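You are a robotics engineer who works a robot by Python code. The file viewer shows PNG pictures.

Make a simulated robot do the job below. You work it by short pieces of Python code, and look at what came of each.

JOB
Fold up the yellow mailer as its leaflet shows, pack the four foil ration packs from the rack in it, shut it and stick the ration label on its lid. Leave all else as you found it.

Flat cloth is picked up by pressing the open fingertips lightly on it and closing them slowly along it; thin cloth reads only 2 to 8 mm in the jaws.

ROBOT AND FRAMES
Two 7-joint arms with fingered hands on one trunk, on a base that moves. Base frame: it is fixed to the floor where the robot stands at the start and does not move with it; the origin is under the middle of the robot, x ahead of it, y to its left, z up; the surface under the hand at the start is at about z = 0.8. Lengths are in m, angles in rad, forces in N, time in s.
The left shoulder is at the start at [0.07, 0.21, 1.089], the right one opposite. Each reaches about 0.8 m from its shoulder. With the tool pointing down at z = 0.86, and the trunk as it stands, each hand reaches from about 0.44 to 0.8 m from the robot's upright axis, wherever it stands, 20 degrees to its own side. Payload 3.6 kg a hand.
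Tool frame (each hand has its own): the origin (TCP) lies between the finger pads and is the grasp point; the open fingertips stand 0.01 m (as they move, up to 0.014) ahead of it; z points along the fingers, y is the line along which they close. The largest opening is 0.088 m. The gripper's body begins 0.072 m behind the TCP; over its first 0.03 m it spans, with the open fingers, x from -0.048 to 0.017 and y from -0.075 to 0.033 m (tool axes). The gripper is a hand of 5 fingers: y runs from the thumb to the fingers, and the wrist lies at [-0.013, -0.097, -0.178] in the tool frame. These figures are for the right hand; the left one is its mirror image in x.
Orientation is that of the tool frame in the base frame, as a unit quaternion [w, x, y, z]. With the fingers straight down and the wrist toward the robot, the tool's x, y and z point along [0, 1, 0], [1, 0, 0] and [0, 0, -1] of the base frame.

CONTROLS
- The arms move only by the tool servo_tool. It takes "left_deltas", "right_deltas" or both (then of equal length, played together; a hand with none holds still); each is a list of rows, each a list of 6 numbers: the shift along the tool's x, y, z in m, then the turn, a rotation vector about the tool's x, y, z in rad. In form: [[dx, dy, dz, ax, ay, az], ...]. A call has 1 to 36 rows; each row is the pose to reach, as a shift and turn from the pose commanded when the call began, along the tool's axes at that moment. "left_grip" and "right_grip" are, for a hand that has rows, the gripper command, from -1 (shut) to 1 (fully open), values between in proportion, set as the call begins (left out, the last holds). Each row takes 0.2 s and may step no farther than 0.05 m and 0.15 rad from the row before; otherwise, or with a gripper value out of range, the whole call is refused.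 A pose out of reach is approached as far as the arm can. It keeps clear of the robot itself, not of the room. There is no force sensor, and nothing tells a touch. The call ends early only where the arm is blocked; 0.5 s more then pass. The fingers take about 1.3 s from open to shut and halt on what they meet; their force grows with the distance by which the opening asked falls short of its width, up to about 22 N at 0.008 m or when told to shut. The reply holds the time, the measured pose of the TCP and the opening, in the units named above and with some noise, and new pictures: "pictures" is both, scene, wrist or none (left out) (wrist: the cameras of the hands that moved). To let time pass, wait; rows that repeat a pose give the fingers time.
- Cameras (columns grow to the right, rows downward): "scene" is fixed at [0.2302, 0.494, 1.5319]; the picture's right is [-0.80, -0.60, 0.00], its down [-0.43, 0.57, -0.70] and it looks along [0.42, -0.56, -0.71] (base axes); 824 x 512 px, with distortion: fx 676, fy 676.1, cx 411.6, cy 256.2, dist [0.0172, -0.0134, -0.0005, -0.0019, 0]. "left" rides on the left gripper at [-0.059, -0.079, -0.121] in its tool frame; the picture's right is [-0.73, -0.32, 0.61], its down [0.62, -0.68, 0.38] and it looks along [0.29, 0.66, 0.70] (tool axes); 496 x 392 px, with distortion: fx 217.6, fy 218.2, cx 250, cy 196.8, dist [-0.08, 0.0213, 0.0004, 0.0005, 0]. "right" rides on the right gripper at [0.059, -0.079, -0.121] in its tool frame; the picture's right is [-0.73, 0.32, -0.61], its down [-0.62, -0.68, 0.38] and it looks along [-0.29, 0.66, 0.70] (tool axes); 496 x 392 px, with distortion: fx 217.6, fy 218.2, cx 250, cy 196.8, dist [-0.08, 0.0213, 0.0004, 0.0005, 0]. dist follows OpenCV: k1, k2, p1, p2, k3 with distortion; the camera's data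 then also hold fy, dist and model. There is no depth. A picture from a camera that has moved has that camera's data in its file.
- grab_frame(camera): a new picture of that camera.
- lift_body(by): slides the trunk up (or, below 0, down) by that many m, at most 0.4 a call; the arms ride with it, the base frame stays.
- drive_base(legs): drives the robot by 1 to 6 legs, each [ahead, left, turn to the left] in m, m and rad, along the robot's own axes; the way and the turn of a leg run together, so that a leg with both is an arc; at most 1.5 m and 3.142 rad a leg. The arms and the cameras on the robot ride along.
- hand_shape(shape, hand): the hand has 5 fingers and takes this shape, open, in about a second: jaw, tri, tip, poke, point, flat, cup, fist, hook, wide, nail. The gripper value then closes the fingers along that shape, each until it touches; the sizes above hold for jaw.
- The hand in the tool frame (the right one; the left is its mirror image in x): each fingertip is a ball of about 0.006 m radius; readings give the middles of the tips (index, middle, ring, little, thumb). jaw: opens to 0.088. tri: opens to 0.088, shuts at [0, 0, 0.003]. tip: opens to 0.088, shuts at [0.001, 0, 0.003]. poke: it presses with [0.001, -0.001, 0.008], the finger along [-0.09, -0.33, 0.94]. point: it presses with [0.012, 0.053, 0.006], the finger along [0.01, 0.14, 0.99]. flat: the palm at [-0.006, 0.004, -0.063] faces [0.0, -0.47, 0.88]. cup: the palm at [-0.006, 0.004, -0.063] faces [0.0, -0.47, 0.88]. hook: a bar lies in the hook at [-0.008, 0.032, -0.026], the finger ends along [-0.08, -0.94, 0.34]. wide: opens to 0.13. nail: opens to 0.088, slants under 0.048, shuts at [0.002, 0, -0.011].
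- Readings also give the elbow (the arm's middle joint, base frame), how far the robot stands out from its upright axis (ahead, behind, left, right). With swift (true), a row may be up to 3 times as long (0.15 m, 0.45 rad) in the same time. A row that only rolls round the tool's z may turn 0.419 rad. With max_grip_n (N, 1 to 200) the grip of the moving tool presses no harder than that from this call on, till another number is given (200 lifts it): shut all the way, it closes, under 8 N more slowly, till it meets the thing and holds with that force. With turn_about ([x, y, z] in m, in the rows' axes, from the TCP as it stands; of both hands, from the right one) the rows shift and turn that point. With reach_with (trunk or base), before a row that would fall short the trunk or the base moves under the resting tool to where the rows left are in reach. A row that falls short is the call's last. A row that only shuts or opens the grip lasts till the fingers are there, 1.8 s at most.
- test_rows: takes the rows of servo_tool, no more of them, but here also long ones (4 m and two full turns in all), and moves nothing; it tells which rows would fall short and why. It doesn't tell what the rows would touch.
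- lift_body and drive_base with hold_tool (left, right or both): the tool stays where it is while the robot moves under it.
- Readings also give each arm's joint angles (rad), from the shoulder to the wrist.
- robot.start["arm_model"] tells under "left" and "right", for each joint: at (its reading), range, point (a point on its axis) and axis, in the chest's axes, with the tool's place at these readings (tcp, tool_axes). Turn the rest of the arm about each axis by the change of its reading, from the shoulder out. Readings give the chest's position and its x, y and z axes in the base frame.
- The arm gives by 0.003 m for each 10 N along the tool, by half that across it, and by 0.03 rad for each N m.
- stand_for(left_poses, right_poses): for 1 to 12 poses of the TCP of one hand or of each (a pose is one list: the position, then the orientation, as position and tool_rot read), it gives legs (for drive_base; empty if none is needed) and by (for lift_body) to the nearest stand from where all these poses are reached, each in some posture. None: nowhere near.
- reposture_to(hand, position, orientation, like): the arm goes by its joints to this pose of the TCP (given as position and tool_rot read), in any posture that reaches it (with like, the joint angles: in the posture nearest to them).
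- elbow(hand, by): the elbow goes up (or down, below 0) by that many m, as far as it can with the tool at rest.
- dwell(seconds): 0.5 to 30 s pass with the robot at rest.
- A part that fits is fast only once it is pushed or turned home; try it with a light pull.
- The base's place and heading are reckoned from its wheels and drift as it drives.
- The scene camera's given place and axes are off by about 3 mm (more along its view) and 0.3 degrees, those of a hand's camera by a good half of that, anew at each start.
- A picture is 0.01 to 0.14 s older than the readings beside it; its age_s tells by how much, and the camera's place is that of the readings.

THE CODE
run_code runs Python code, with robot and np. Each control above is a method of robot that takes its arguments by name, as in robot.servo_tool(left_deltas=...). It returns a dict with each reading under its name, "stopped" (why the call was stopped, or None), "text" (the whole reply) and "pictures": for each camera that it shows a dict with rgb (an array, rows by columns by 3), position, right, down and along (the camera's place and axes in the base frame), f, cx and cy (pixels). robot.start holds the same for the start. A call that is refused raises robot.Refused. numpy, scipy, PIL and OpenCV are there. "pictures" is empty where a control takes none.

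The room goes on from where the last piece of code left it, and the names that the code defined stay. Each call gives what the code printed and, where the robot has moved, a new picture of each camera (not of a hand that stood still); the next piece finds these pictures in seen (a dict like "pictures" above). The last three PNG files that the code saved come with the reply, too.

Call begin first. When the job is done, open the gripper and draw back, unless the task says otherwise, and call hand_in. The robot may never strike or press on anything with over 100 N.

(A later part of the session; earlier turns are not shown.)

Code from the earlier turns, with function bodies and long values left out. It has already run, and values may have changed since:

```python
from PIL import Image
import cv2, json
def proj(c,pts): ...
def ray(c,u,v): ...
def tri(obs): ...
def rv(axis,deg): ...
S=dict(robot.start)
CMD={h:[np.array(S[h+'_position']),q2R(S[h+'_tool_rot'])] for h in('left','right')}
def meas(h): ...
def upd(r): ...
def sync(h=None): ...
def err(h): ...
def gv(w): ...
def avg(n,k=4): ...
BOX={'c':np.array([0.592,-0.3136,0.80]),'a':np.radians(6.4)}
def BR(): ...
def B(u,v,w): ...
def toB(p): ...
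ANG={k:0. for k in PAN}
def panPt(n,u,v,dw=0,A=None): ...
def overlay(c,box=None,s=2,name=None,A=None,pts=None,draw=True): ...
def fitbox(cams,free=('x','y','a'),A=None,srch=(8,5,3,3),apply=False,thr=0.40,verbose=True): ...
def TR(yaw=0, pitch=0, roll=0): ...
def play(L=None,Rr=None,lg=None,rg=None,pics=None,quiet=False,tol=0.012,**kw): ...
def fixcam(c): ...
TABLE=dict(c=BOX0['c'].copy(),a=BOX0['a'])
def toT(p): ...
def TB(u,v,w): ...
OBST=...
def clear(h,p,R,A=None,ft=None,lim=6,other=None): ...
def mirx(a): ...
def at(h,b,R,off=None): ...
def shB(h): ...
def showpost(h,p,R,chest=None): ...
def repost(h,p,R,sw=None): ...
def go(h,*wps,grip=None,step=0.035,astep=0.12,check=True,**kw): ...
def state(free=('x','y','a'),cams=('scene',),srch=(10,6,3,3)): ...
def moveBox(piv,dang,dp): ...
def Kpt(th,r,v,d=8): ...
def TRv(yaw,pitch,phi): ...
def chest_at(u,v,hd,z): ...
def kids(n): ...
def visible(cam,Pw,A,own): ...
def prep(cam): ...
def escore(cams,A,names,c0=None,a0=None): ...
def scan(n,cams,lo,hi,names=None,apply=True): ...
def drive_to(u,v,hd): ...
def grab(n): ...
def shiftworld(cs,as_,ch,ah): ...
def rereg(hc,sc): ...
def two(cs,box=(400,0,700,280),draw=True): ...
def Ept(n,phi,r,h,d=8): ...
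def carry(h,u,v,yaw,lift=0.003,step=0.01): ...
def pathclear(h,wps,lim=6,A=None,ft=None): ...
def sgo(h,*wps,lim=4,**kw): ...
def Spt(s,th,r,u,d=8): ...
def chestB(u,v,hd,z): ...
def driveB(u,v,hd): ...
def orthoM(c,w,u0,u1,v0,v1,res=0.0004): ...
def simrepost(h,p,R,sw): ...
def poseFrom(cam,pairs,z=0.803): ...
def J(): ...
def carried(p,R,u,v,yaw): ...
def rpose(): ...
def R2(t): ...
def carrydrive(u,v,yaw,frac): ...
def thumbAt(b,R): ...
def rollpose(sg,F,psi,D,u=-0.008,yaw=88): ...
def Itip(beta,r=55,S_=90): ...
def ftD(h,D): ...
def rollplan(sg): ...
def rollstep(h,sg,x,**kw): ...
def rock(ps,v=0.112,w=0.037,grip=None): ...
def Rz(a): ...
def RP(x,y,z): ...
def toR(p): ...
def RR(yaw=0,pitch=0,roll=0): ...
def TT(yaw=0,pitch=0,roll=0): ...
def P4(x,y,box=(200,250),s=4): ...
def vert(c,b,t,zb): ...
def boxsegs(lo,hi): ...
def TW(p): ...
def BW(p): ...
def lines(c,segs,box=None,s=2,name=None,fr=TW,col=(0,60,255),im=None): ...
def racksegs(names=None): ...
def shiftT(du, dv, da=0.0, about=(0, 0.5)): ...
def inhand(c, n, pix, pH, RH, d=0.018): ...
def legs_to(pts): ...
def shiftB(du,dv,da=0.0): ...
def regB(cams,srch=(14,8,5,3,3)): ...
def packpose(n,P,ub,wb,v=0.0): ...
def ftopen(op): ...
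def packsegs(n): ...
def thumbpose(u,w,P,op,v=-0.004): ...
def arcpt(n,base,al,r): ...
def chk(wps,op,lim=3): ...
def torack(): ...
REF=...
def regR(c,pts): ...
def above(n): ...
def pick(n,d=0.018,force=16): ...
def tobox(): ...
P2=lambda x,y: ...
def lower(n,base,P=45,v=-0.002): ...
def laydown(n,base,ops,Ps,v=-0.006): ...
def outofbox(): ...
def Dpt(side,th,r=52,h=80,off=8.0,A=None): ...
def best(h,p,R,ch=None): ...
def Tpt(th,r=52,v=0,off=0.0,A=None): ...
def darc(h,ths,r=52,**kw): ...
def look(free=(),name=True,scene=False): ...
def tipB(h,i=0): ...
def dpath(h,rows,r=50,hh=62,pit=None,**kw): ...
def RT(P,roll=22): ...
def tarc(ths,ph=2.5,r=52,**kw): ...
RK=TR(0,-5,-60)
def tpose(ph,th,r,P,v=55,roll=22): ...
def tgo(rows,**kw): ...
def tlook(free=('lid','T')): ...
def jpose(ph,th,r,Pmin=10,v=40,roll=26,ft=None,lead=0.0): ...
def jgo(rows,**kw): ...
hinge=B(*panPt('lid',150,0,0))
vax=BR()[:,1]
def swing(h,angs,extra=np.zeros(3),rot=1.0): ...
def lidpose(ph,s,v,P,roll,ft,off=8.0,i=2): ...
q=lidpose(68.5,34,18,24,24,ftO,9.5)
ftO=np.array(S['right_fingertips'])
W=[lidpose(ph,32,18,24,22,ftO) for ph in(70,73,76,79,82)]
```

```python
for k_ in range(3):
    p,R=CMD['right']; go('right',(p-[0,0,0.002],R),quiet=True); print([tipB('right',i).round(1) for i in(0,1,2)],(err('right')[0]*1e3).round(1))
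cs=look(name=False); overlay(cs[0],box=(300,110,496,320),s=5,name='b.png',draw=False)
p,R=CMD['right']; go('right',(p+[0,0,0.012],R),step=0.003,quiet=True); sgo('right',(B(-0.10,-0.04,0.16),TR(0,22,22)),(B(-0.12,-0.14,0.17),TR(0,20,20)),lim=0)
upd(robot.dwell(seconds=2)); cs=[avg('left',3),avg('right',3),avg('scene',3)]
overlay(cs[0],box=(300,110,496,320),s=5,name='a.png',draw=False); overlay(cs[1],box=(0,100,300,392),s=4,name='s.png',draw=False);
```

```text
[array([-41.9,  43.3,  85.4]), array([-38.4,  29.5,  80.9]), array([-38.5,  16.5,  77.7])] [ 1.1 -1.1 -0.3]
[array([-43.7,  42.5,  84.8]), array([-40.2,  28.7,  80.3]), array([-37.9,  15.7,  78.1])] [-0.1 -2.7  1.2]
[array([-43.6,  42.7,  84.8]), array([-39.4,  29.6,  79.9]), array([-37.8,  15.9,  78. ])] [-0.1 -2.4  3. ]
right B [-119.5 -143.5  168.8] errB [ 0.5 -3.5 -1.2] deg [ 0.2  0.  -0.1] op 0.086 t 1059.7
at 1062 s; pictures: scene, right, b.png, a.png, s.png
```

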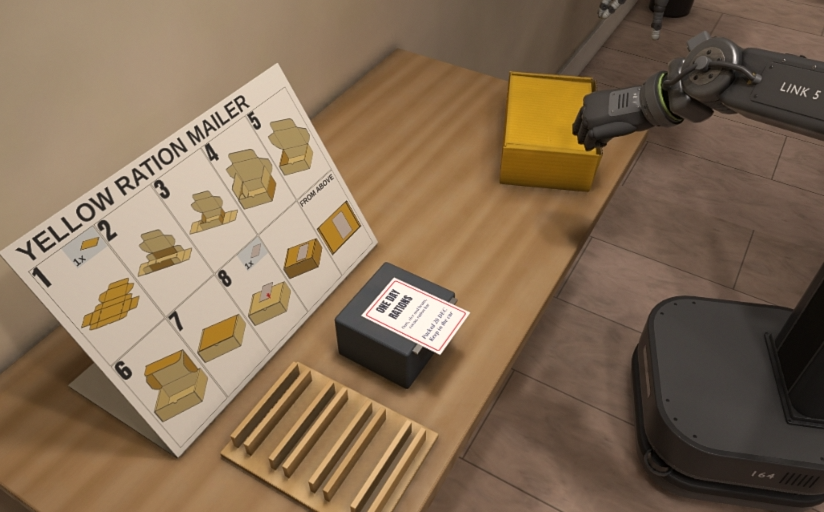

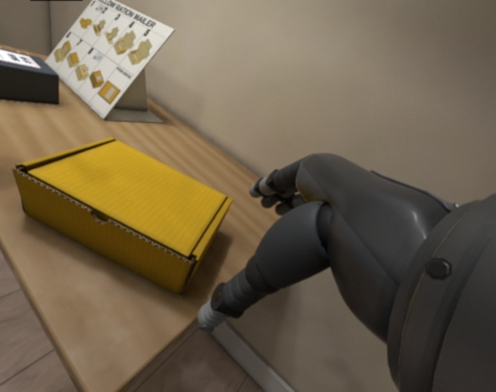

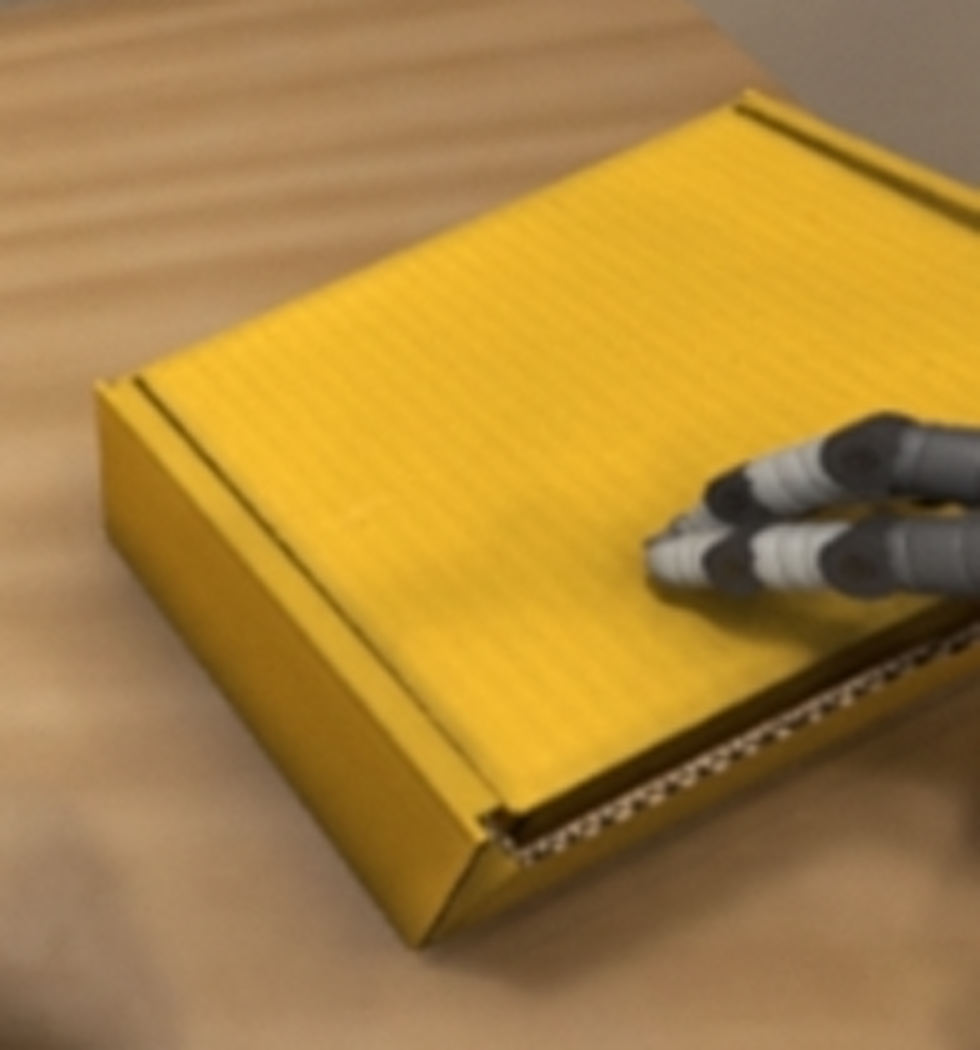

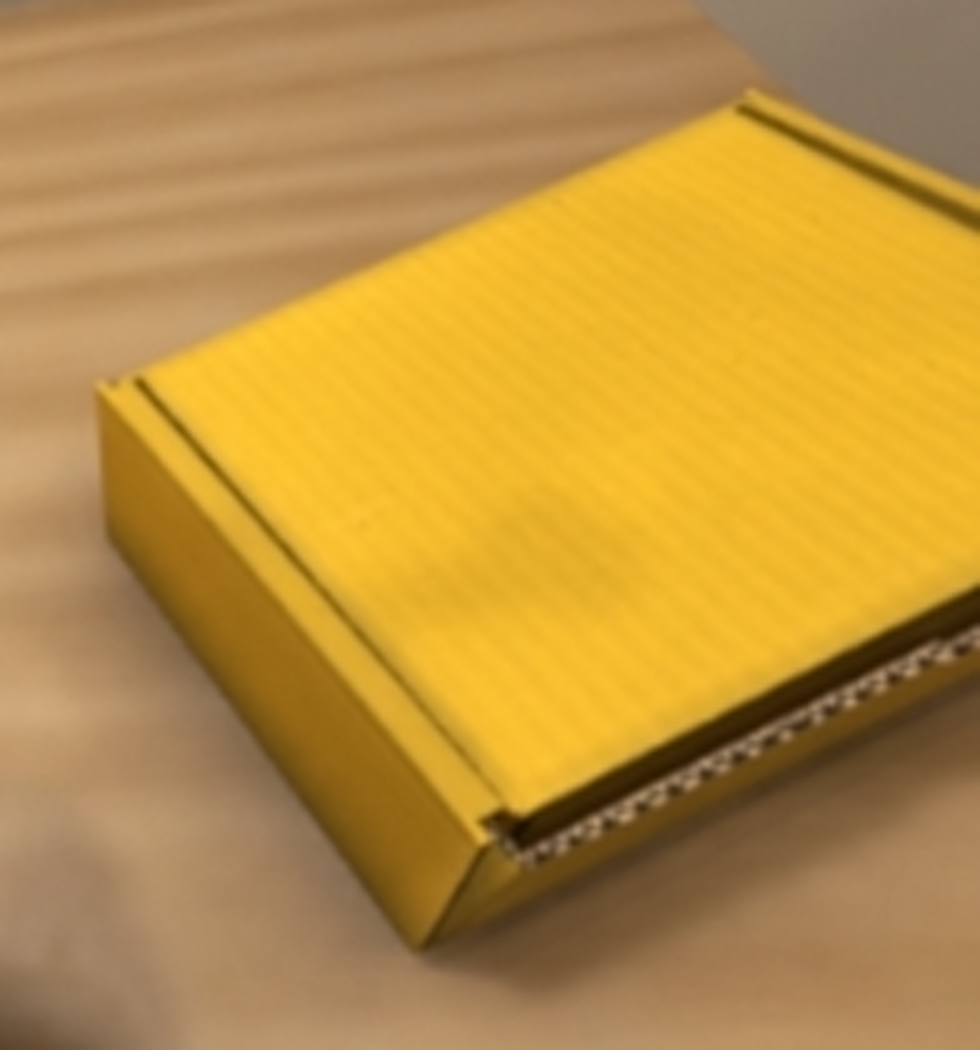

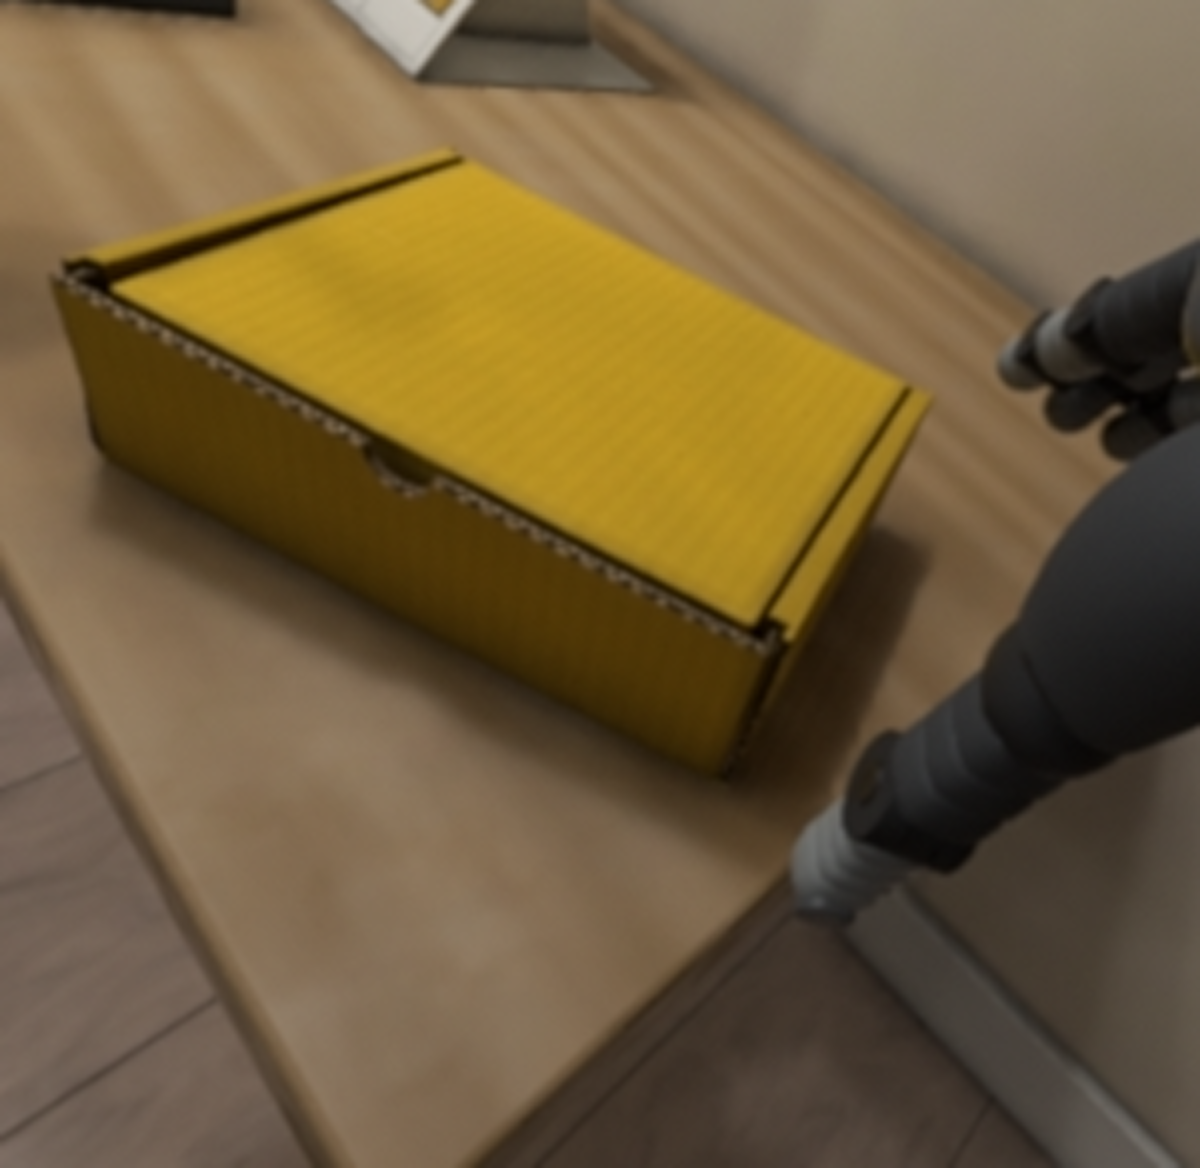

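```python
ANG.update(K=89.5,lid=92.3,T=88); fitbox(cs,free=('x','y','a','F'),apply=True); print(toT(BOX['c']),np.degrees(BOX['a']-TABLE['a']))
sgo('right',(B(-0.2,-0.27,0.15),TR(-5,15,10)),(RP(0.26,-0.40,0.89),RR(-22,12,0))); J()
sgo('left',(B(-0.07,0.225,0.20),TR(0,12,-10)),quiet=True); upd(robot.hand_shape(shape='jaw',hand='left')); sync('left'); play(L=[CMD['left']]*2,lg=gv(0.03),quiet=True)
legs_to([(TB(-0.56,0.0,0),BOX['a']),(TB(-0.57,0.17,0),TABLE['a'])]); J(); print(toT(meas('left')[0]))
```

```text
fit {'x': 0.4, 'y': -0.5, 'a': -0.0, 'F': 84.5} n [115, 132, 231] med 0.43
[ 0.0271 -0.1342  0.    ] 22.094214334840466
TEST right hand would fall short: row 1, 2 (row 1: joint 4 at its end (1 is at the shoulder); short by 0.068 m and 0.105 rad; another posture of the arm reaches the last pose; with reach_with the robot looks for a place from which the rows are in reach)
right fingertips at the last pose, as now bent (base frame): [[0.605, -0.918, 0.8
Traceback (most recent call last):
  File "code192", line 3, in <module>
    sgo('right',(B(-0.2,-0.27,0.15),TR(-5,15,10)),(RP(0.26,-0.40,0.89),RR(-22,12,0))); J()
    ~~~^^^^^^^^^^^^^^^^^^^^^^^^^^^^^^^^^^^^^^^^^^^^^^^^^^^^^^^^^^^^^^^^^^^^^^^^^^^^^^
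  File "code54", line 10, in sgo
    return go(h,*wps,**kw)
  File "code27", line 26, in go
    if not t.startswith('every row'): print('TEST',t[:330]); raise Short()
                                                             ^^^^^^^^^^^^^
Short
at 1062 s; pictures: scene
```

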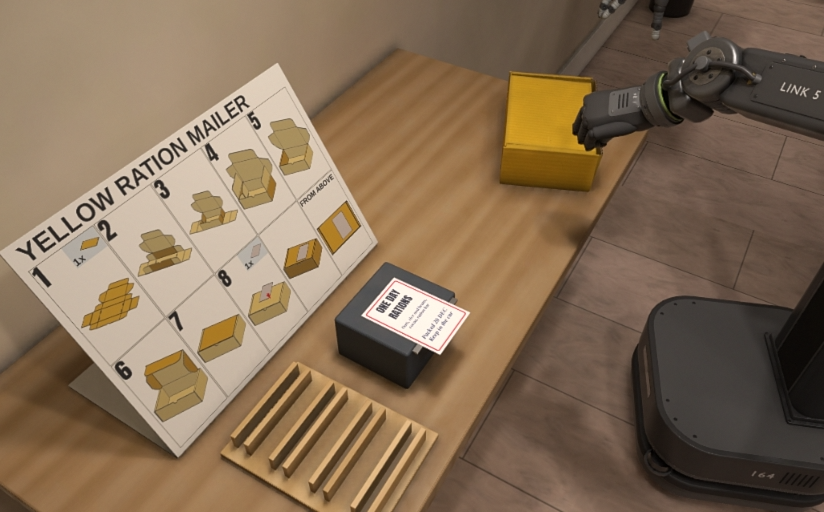

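```python
sgo('left',(B(-0.07,0.225,0.20),TR(0,12,-10)),quiet=True); upd(robot.hand_shape(shape='jaw',hand='left')); sync('left'); play(L=[CMD['left']]*2,lg=gv(0.03),quiet=True)
print(toR(meas('right')[0]),toR(meas('left')[0]))
legs_to([(TB(-0.58,0.0,0),BOX['a']),(TB(-0.58,0.15,0),TABLE['a'])]); J(); print(toT(meas('left')[0]),toT(meas('right')[0]))
```

```text
[ 0.4228 -0.1679  0.9689] [0.4639 0.1994 1.0011]
None [-0.0108, -0.2506, 0.12] T [-0.583  0.151  0.443] B [-0.458  0.494  0.443]
qL [1.431, 1.23, -1.789, 2.363, 0.414, -1.009, 1.583] qR [1.449, 1.248, -2.133, 2.443, -0.204, -0.885, 2.04]
[-0.1183  0.3522  0.2   ] [-0.1599 -0.0156  0.169 ]
at 1072 s; pictures: scene, right, left
```

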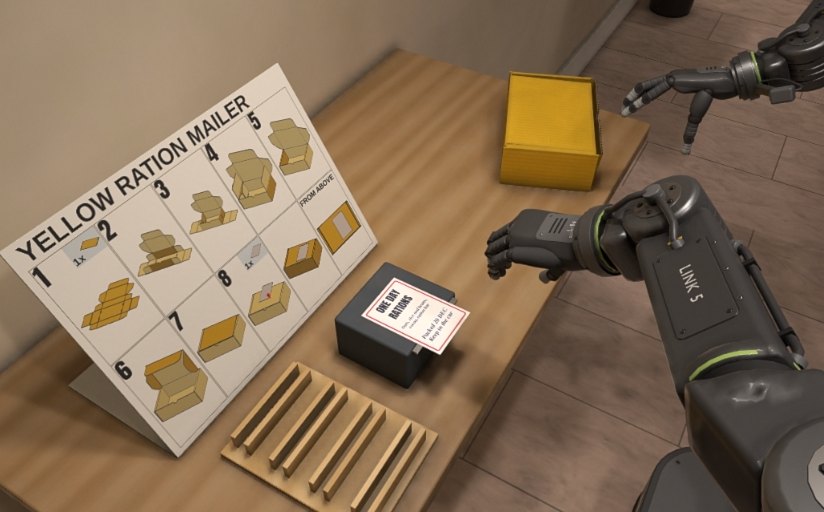

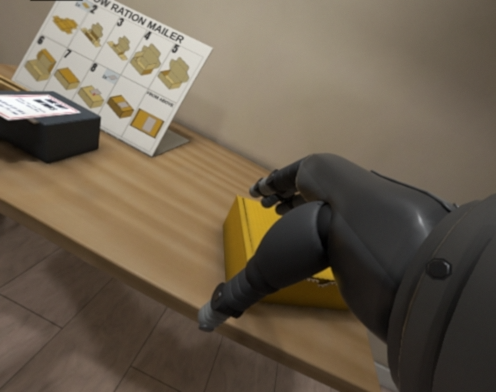

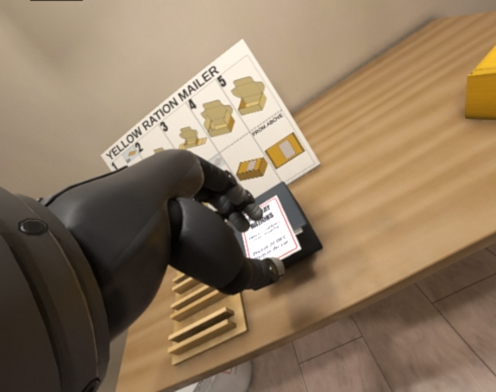

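```python
go('left',(TB(0.0,0.39,0.17),TT(0,12,0)),(TB(0.12,0.385,0.125),TT(0,14,0))); upd(robot.dwell(seconds=0.6))
cA=avg('left',8); overlay(cA,box=(230,0,496,220),s=5,name='a.png',draw=False); J()
```

```text
left B [281.4 444.7 126.5] errB [ 0.  -1.4  1.5] deg [-0.1 -0.1  0.1] op 0.0307 t 1074.4
qL [1.382, 0.648, -1.806, 1.225, 0.632, -0.593, 1.222] qR [1.456, 1.253, -2.133, 2.452, -0.197, -0.887, 2.033]
at 1075 s; pictures: scene, left, a.png
```

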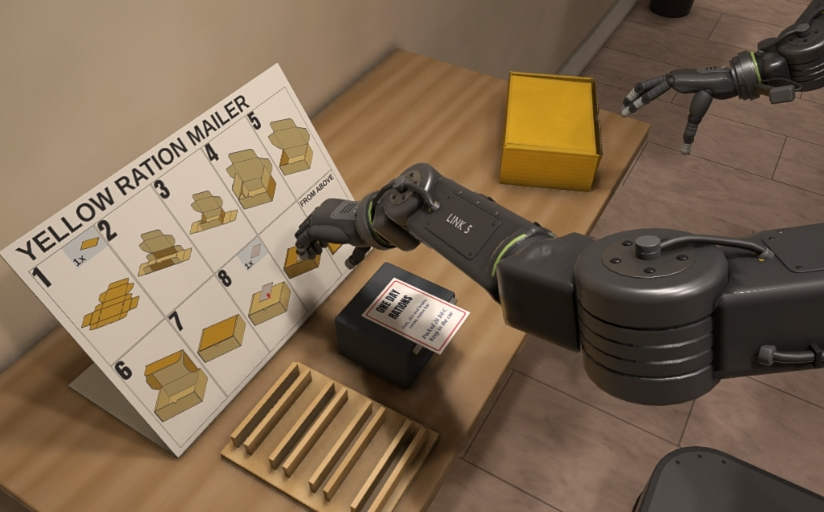

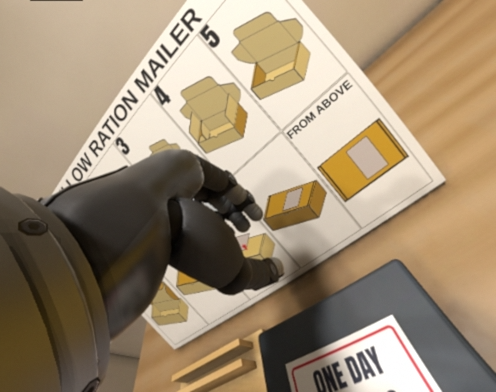

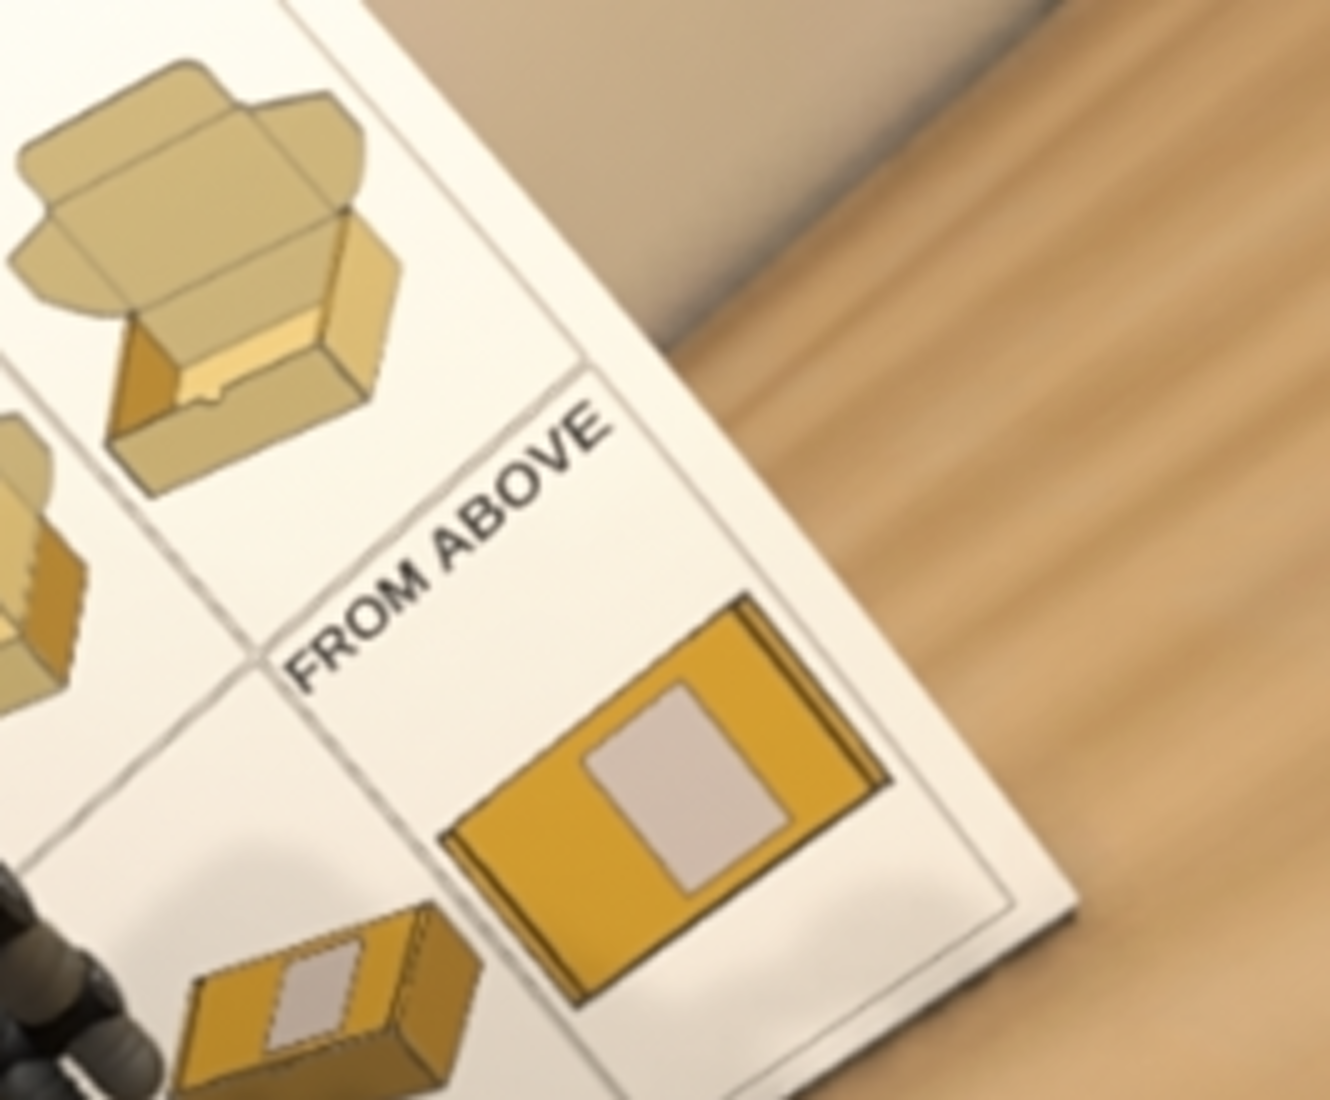

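```python
def und(c,pts):
    c=fixcam(c); out=[]
    for x,y in pts:
        d=ray(c,*P4(x,y,(230,0),5)); d=np.array(d[1] if isinstance(d,tuple) else d).ravel()
        out.append([d@c['right']/(d@c['along']),d@c['down']/(d@c['along'])])
    return np.array(out,np.float64)
bx=und(cA,[(440,838),(747,593),(892,780),(578,1008)]); lb=und(cA,[(580,760),(682,679),(794,820),(689,899)]); inn=und(cA,[(455,829),(733,606),(875,790),(592,997)])
Hm,_=cv2.findHomography(bx,np.array([[118,76],[-118,76],[-118,-76],[118,-76]],np.float64))
L_=cv2.perspectiveTransform(lb[None],Hm)[0]; print('label v,u',L_.round(1),L_.mean(0)); print('lid',cv2.perspectiveTransform(inn[None],Hm)[0].round(1))
# rectified picture of the lower right cells
Hi=np.linalg.inv(Hm); vv,uu=np.meshgrid(np.linspace(720,-160,1320),np.linspace(220,-170,585))
q=cv2.perspectiveTransform(np.stack([vv,uu],-1).reshape(1,-1,2),Hi)[0]; cf=fixcam(cA)
Pw=cf['position']+q[:,:1]*cf['right']+q[:,1:]*cf['down']+cf['along']; uv=proj(cf,Pw).reshape(585,1320,2).astype(np.float32)
Image.fromarray(cv2.remap(cA['rgb'],uv[...,0],uv[...,1],cv2.INTER_CUBIC)).save('a.png')
```

```text
label v,u [[ 19.2  58.6]
 [-58.3  58.8]
 [-59.  -59. ]
 [ 20.  -60. ]] [-19.5047  -0.3799]
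lid [[ 106.9   74.4]
 [-107.3   75.1]
 [-106.8  -74.7]
 [ 106.4  -75.5]]
at 1075 s; pictures: a.png
```

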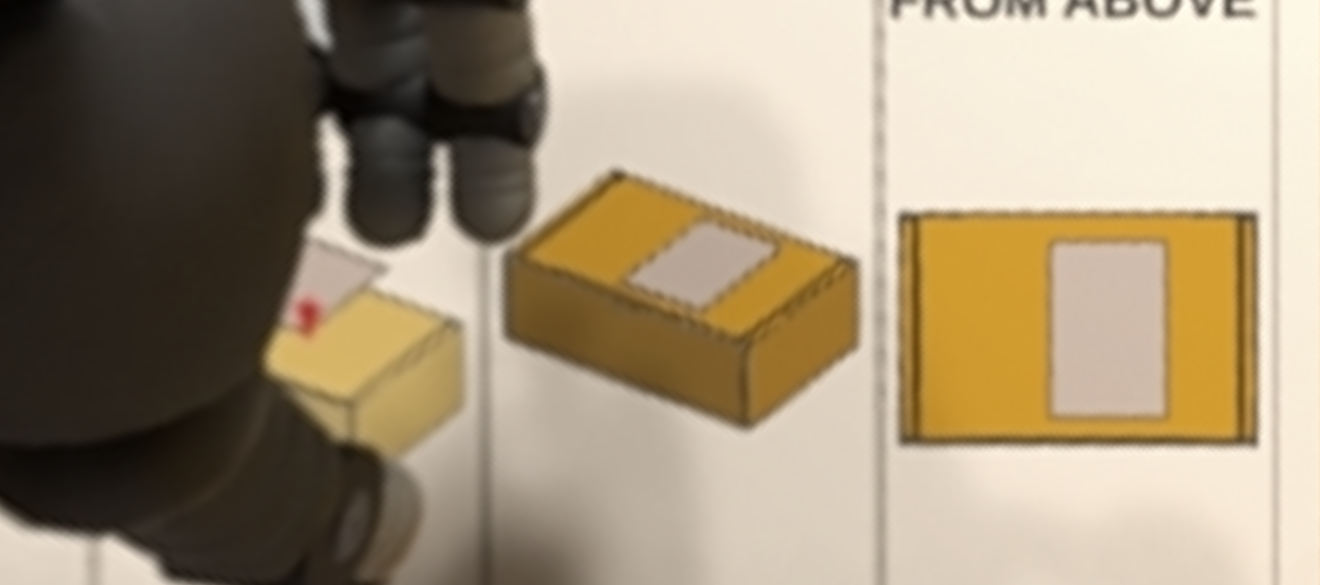

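```python
go('left',(TB(0.02,0.42,0.15),TT(0,12,0)),(TB(-0.03,0.44,0.135),TT(0,12,0)),quiet=True); upd(robot.dwell(seconds=0.6)); V1=avg('left',4)
go('left',(TB(-0.10,0.42,0.12),TT(0,32,0)),quiet=True); upd(robot.dwell(seconds=0.6)); V2=avg('left',4); J()
sgo('right',(TB(-0.06,0.14,0.11),TT(28,28,20))); upd(robot.dwell(seconds=0.6)); V3=avg('right',4); J()
lab=[(np.array(a),np.array(b)) for a,b in zip([REF['labBL'],REF['labBR'],(-0.057,0.328,0.071),REF['labFL']],[REF['labBR'],(-0.057,0.328,0.071),REF['labFL'],REF['labBL']])]
lines(V1,lab,box=(220,80,496,340),s=4,name='a.png'); lines(V2,lab,box=(220,80,496,340),s=4,name='b.png'); lines(V3,lab,box=(0,60,280,300),s=4,name='s.png');
```

```text
qL [0.99, 1.25, -1.765, 2.159, -0.485, -0.986, 1.922] qR [1.45, 1.248, -2.133, 2.445, -0.202, -0.885, 2.04]
right B [ 24.2 287.  110.7] errB [1.7 0.2 0.7] deg [-0.2  0.2 -0.2] op 0.086 t 1080.7
qL [0.99, 1.251, -1.765, 2.162, -0.485, -0.988, 1.92] qR [1.262, 0.686, -1.944, 1.792, -0.503, -0.436, 2.206]
at 1081 s; pictures: scene, right, left, a.png, b.png, s.png
```

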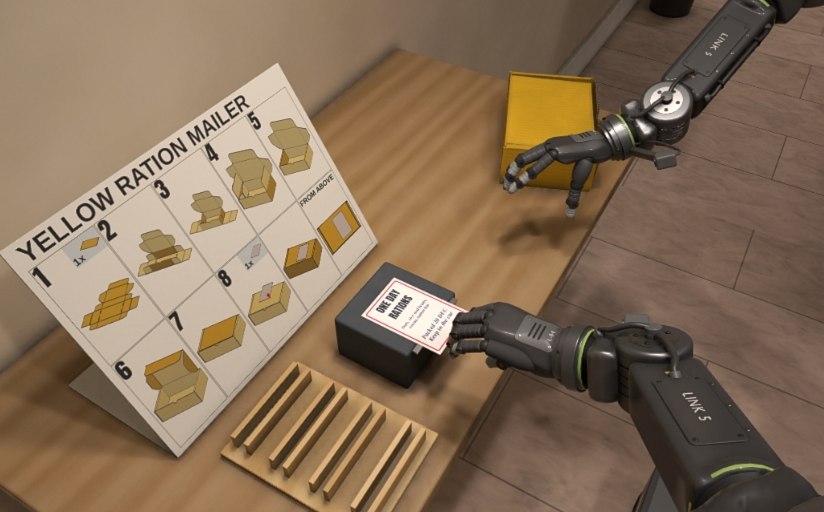

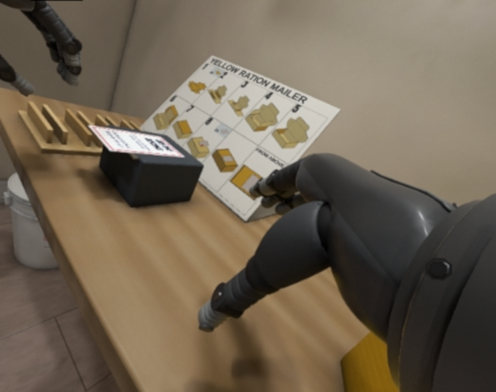

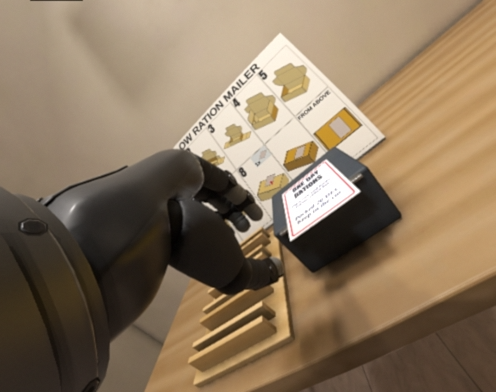

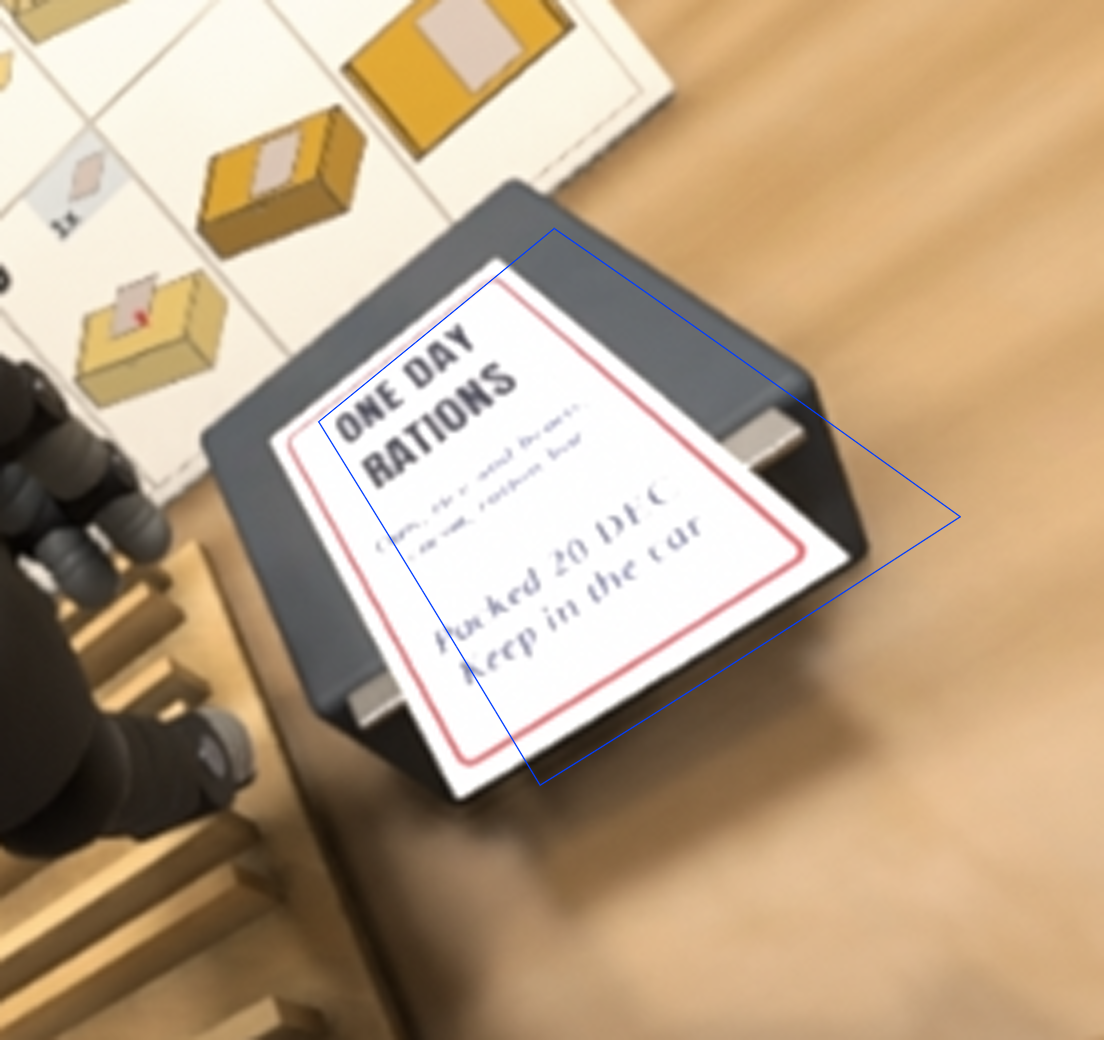

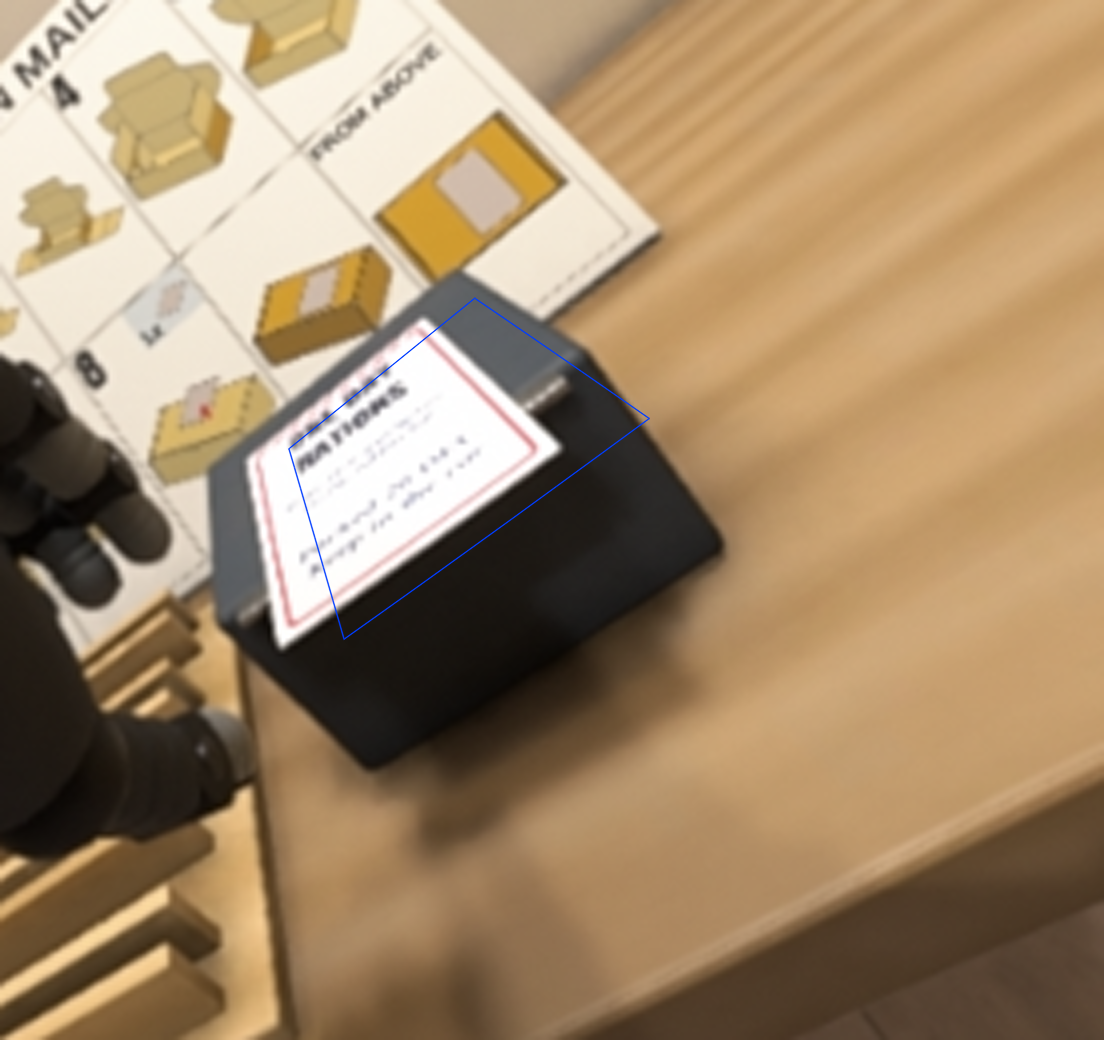

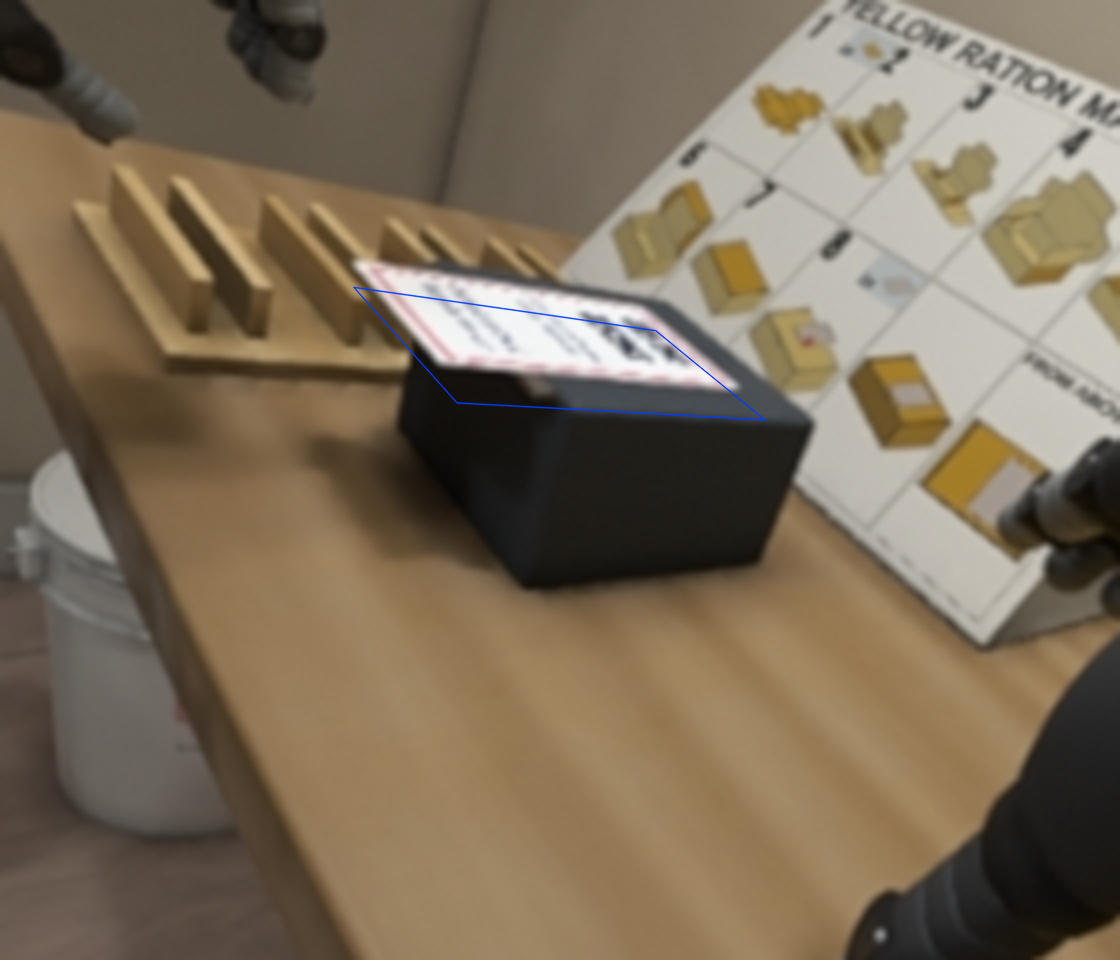

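```python
oa=(220,80); oc=(0,60)
obs={'BL':[(V1,270,440,oa),(V2,247,462,oa)],'BR':[(V1,498,258,oa),(V2,427,316,oa),(V3,742,389,oc)],'FR':[(V1,850,557,oa),(V2,562,447,oa),(V3,443,366,oc)],'FL':[(V1,458,800,oa),(V2,279,648,oa),(V3,353,261,oc)],'lipR':[(V1,805,432,oa),(V2,568,382,oa)],'lipL':[(V1,362,725,oa),(V2,241,620,oa)]}
LC={}
for n,o in obs.items():
    p,res=tri([(c,*P4(x,y,oo)) for c,x,y,oo in o]); LC[n]=p; print(n,toT(p).round(4),np.round(res,4))
cT=np.mean([toT(LC[k]) for k in('BL','BR','FR','FL')],0); print(cT)
for P_ in(60,70,80):
  for roll in(0,-20):
    p=TB(-0.045,cT[1],0.072); R=TT(0,P_,roll)
    print(P_,roll,{k:v for k,v in clear('left',p,R,ft=ftopen(0.025),lim=12).items()},best('left',p,R), best('left',p,R,chest_at(-0.62,0.15,0,1.1)))
```

```text
BL [0.0596 0.4187 0.0768] [0.0004 0.0004]
BR [0.0582 0.3416 0.0765] [0.0003 0.0006 0.0005]
FR [-0.0545  0.3445  0.0752] [0.0002 0.0009 0.0008]
FL [-0.0532  0.4215  0.0756] [0.0004 0.001  0.0007]
lipR [-0.0317  0.3326  0.0752] [0.0001 0.0001]
lipL [-0.0297  0.4315  0.076 ] [0.0001 0.0001]
[0.0025 0.3816 0.076 ]
60 0 {} [(20, 0.37), (40, 0.73), (60, 0.66), (80, 0.4), (100, 0.15)] [(20, 0.55), (40, 0.55), (60, 0.55), (80, 0.45), (100, 0.23)]
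60 -20 {'disp/tip2': 10} [(20, 0.61), (40, 0.84), (60, 0.91), (80, 0.7), (100, 0.46), (120, 0.22)] [(20, 0.65), (40, 0.65), (60, 0.65), (80, 0.53), (100, 0.39), (120, 0.25)]
70 0 {} [(20, 0.62), (40, 0.71), (60, 0.5), (80, 0.26)] [(20, 0.65), (40, 0.65), (60, 0.65), (80, 0.38), (100, 0.12)]
70 -20 {} [(20, 0.6), (40, 0.75), (60, 0.66), (80, 0.48), (100, 0.27), (120, 0.05)] [(20, 0.67), (40, 0.76), (60, 0.76), (80, 0.72), (100, 0.45), (120, 0.18)]
80 0 {} [(20, 0.57), (40, 0.46), (60, 0.29), (80, 0.09)] [(20, 0.66), (40, 0.78), (60, 0.54), (80, 0.27)]
80 -20 {} [(20, 0.46), (40, 0.46), (60, 0.39), (80, 0.25), (100, 0.08)] [(20, 0.67), (40, 0.89), (60, 0.77), (80, 0.54), (100, 0.28)]
at 1081 s; pictures: none, as the robot has not moved
```

```python
shiftT(0.0012,0.0148); OBST['disp']=([-0.026,0.31,0],[0.088,0.43,0.075])
cT=np.mean([toT(LC[k]) for k in('BL','BR','FR','FL')],0); fe=(toT(LC['FR'])+toT(LC['FL']))/2; print(cT,fe)
sgo('left',(TB(-0.12,0.39,0.125),TT(0,45,0)),quiet=True)
upd(robot.hand_shape(shape='tri',hand='left')); sync('left'); play(L=[CMD['left']]*2,lg=gv(0.026),max_grip_n=12,quiet=True)
r=upd(robot.lift_body(by=-0.07,hold_tool='both')); print(r['stopped']); sync(); J(); print(S['left_fingertips'],toT(meas('left')[0]),toT(meas('right')[0]))
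RL=TT(-1.4,80,0)
sgo('left',(TB(-0.11,0.375,0.10),TT(0,65,0)),(TB(fe[0]-0.028,fe[1]-0.001,0.0775),RL),step=0.02); J()
upd(robot.dwell(seconds=0.5)); cl=avg('left',3); cr=avg('right',3)
lab=[(LC[a],LC[b]) for a,b in(('BL','BR'),('BR','FR'),('FR','FL'),('FL','BL'))]; I=lambda p:p
lines(cl,lab,box=(150,120,400,340),s=4,name='a.png',fr=I); lines(cr,lab,box=(0,60,220,260),s=5,name='b.png',fr=I);
```

```text
[0.0013 0.3668 0.076 ] [-0.0551  0.3682  0.0754]
None
qL [1.021, 1.328, -1.791, 2.367, -0.693, -1.168, 1.943] qR [1.515, 0.717, -2.047, 1.946, -0.278, -0.475, 2.149]
[[-0.007, 0.0184, 0.0028], [0.0067, 0.0182, 0.0035], [0.0209, -0.0053, -0.0467], [0.0312, -0.0066, -0.051], [0.0002, -0.02, 0.0025]] [-0.1201  0.3911  0.1283] [-0.0592  0.1258  0.1111]
left B [ 85.6 504.3  74.7] errB [-0.9 -1.7 -2.8] deg [-0.2  0.1 -0. ] op 0.026 t 1088.2
qL [0.499, 0.913, -1.452, 1.723, -1.548, -1.417, 2.346] qR [1.511, 0.717, -2.047, 1.944, -0.281, -0.475, 2.149]
at 1089 s; pictures: scene, left, a.png, b.png
```

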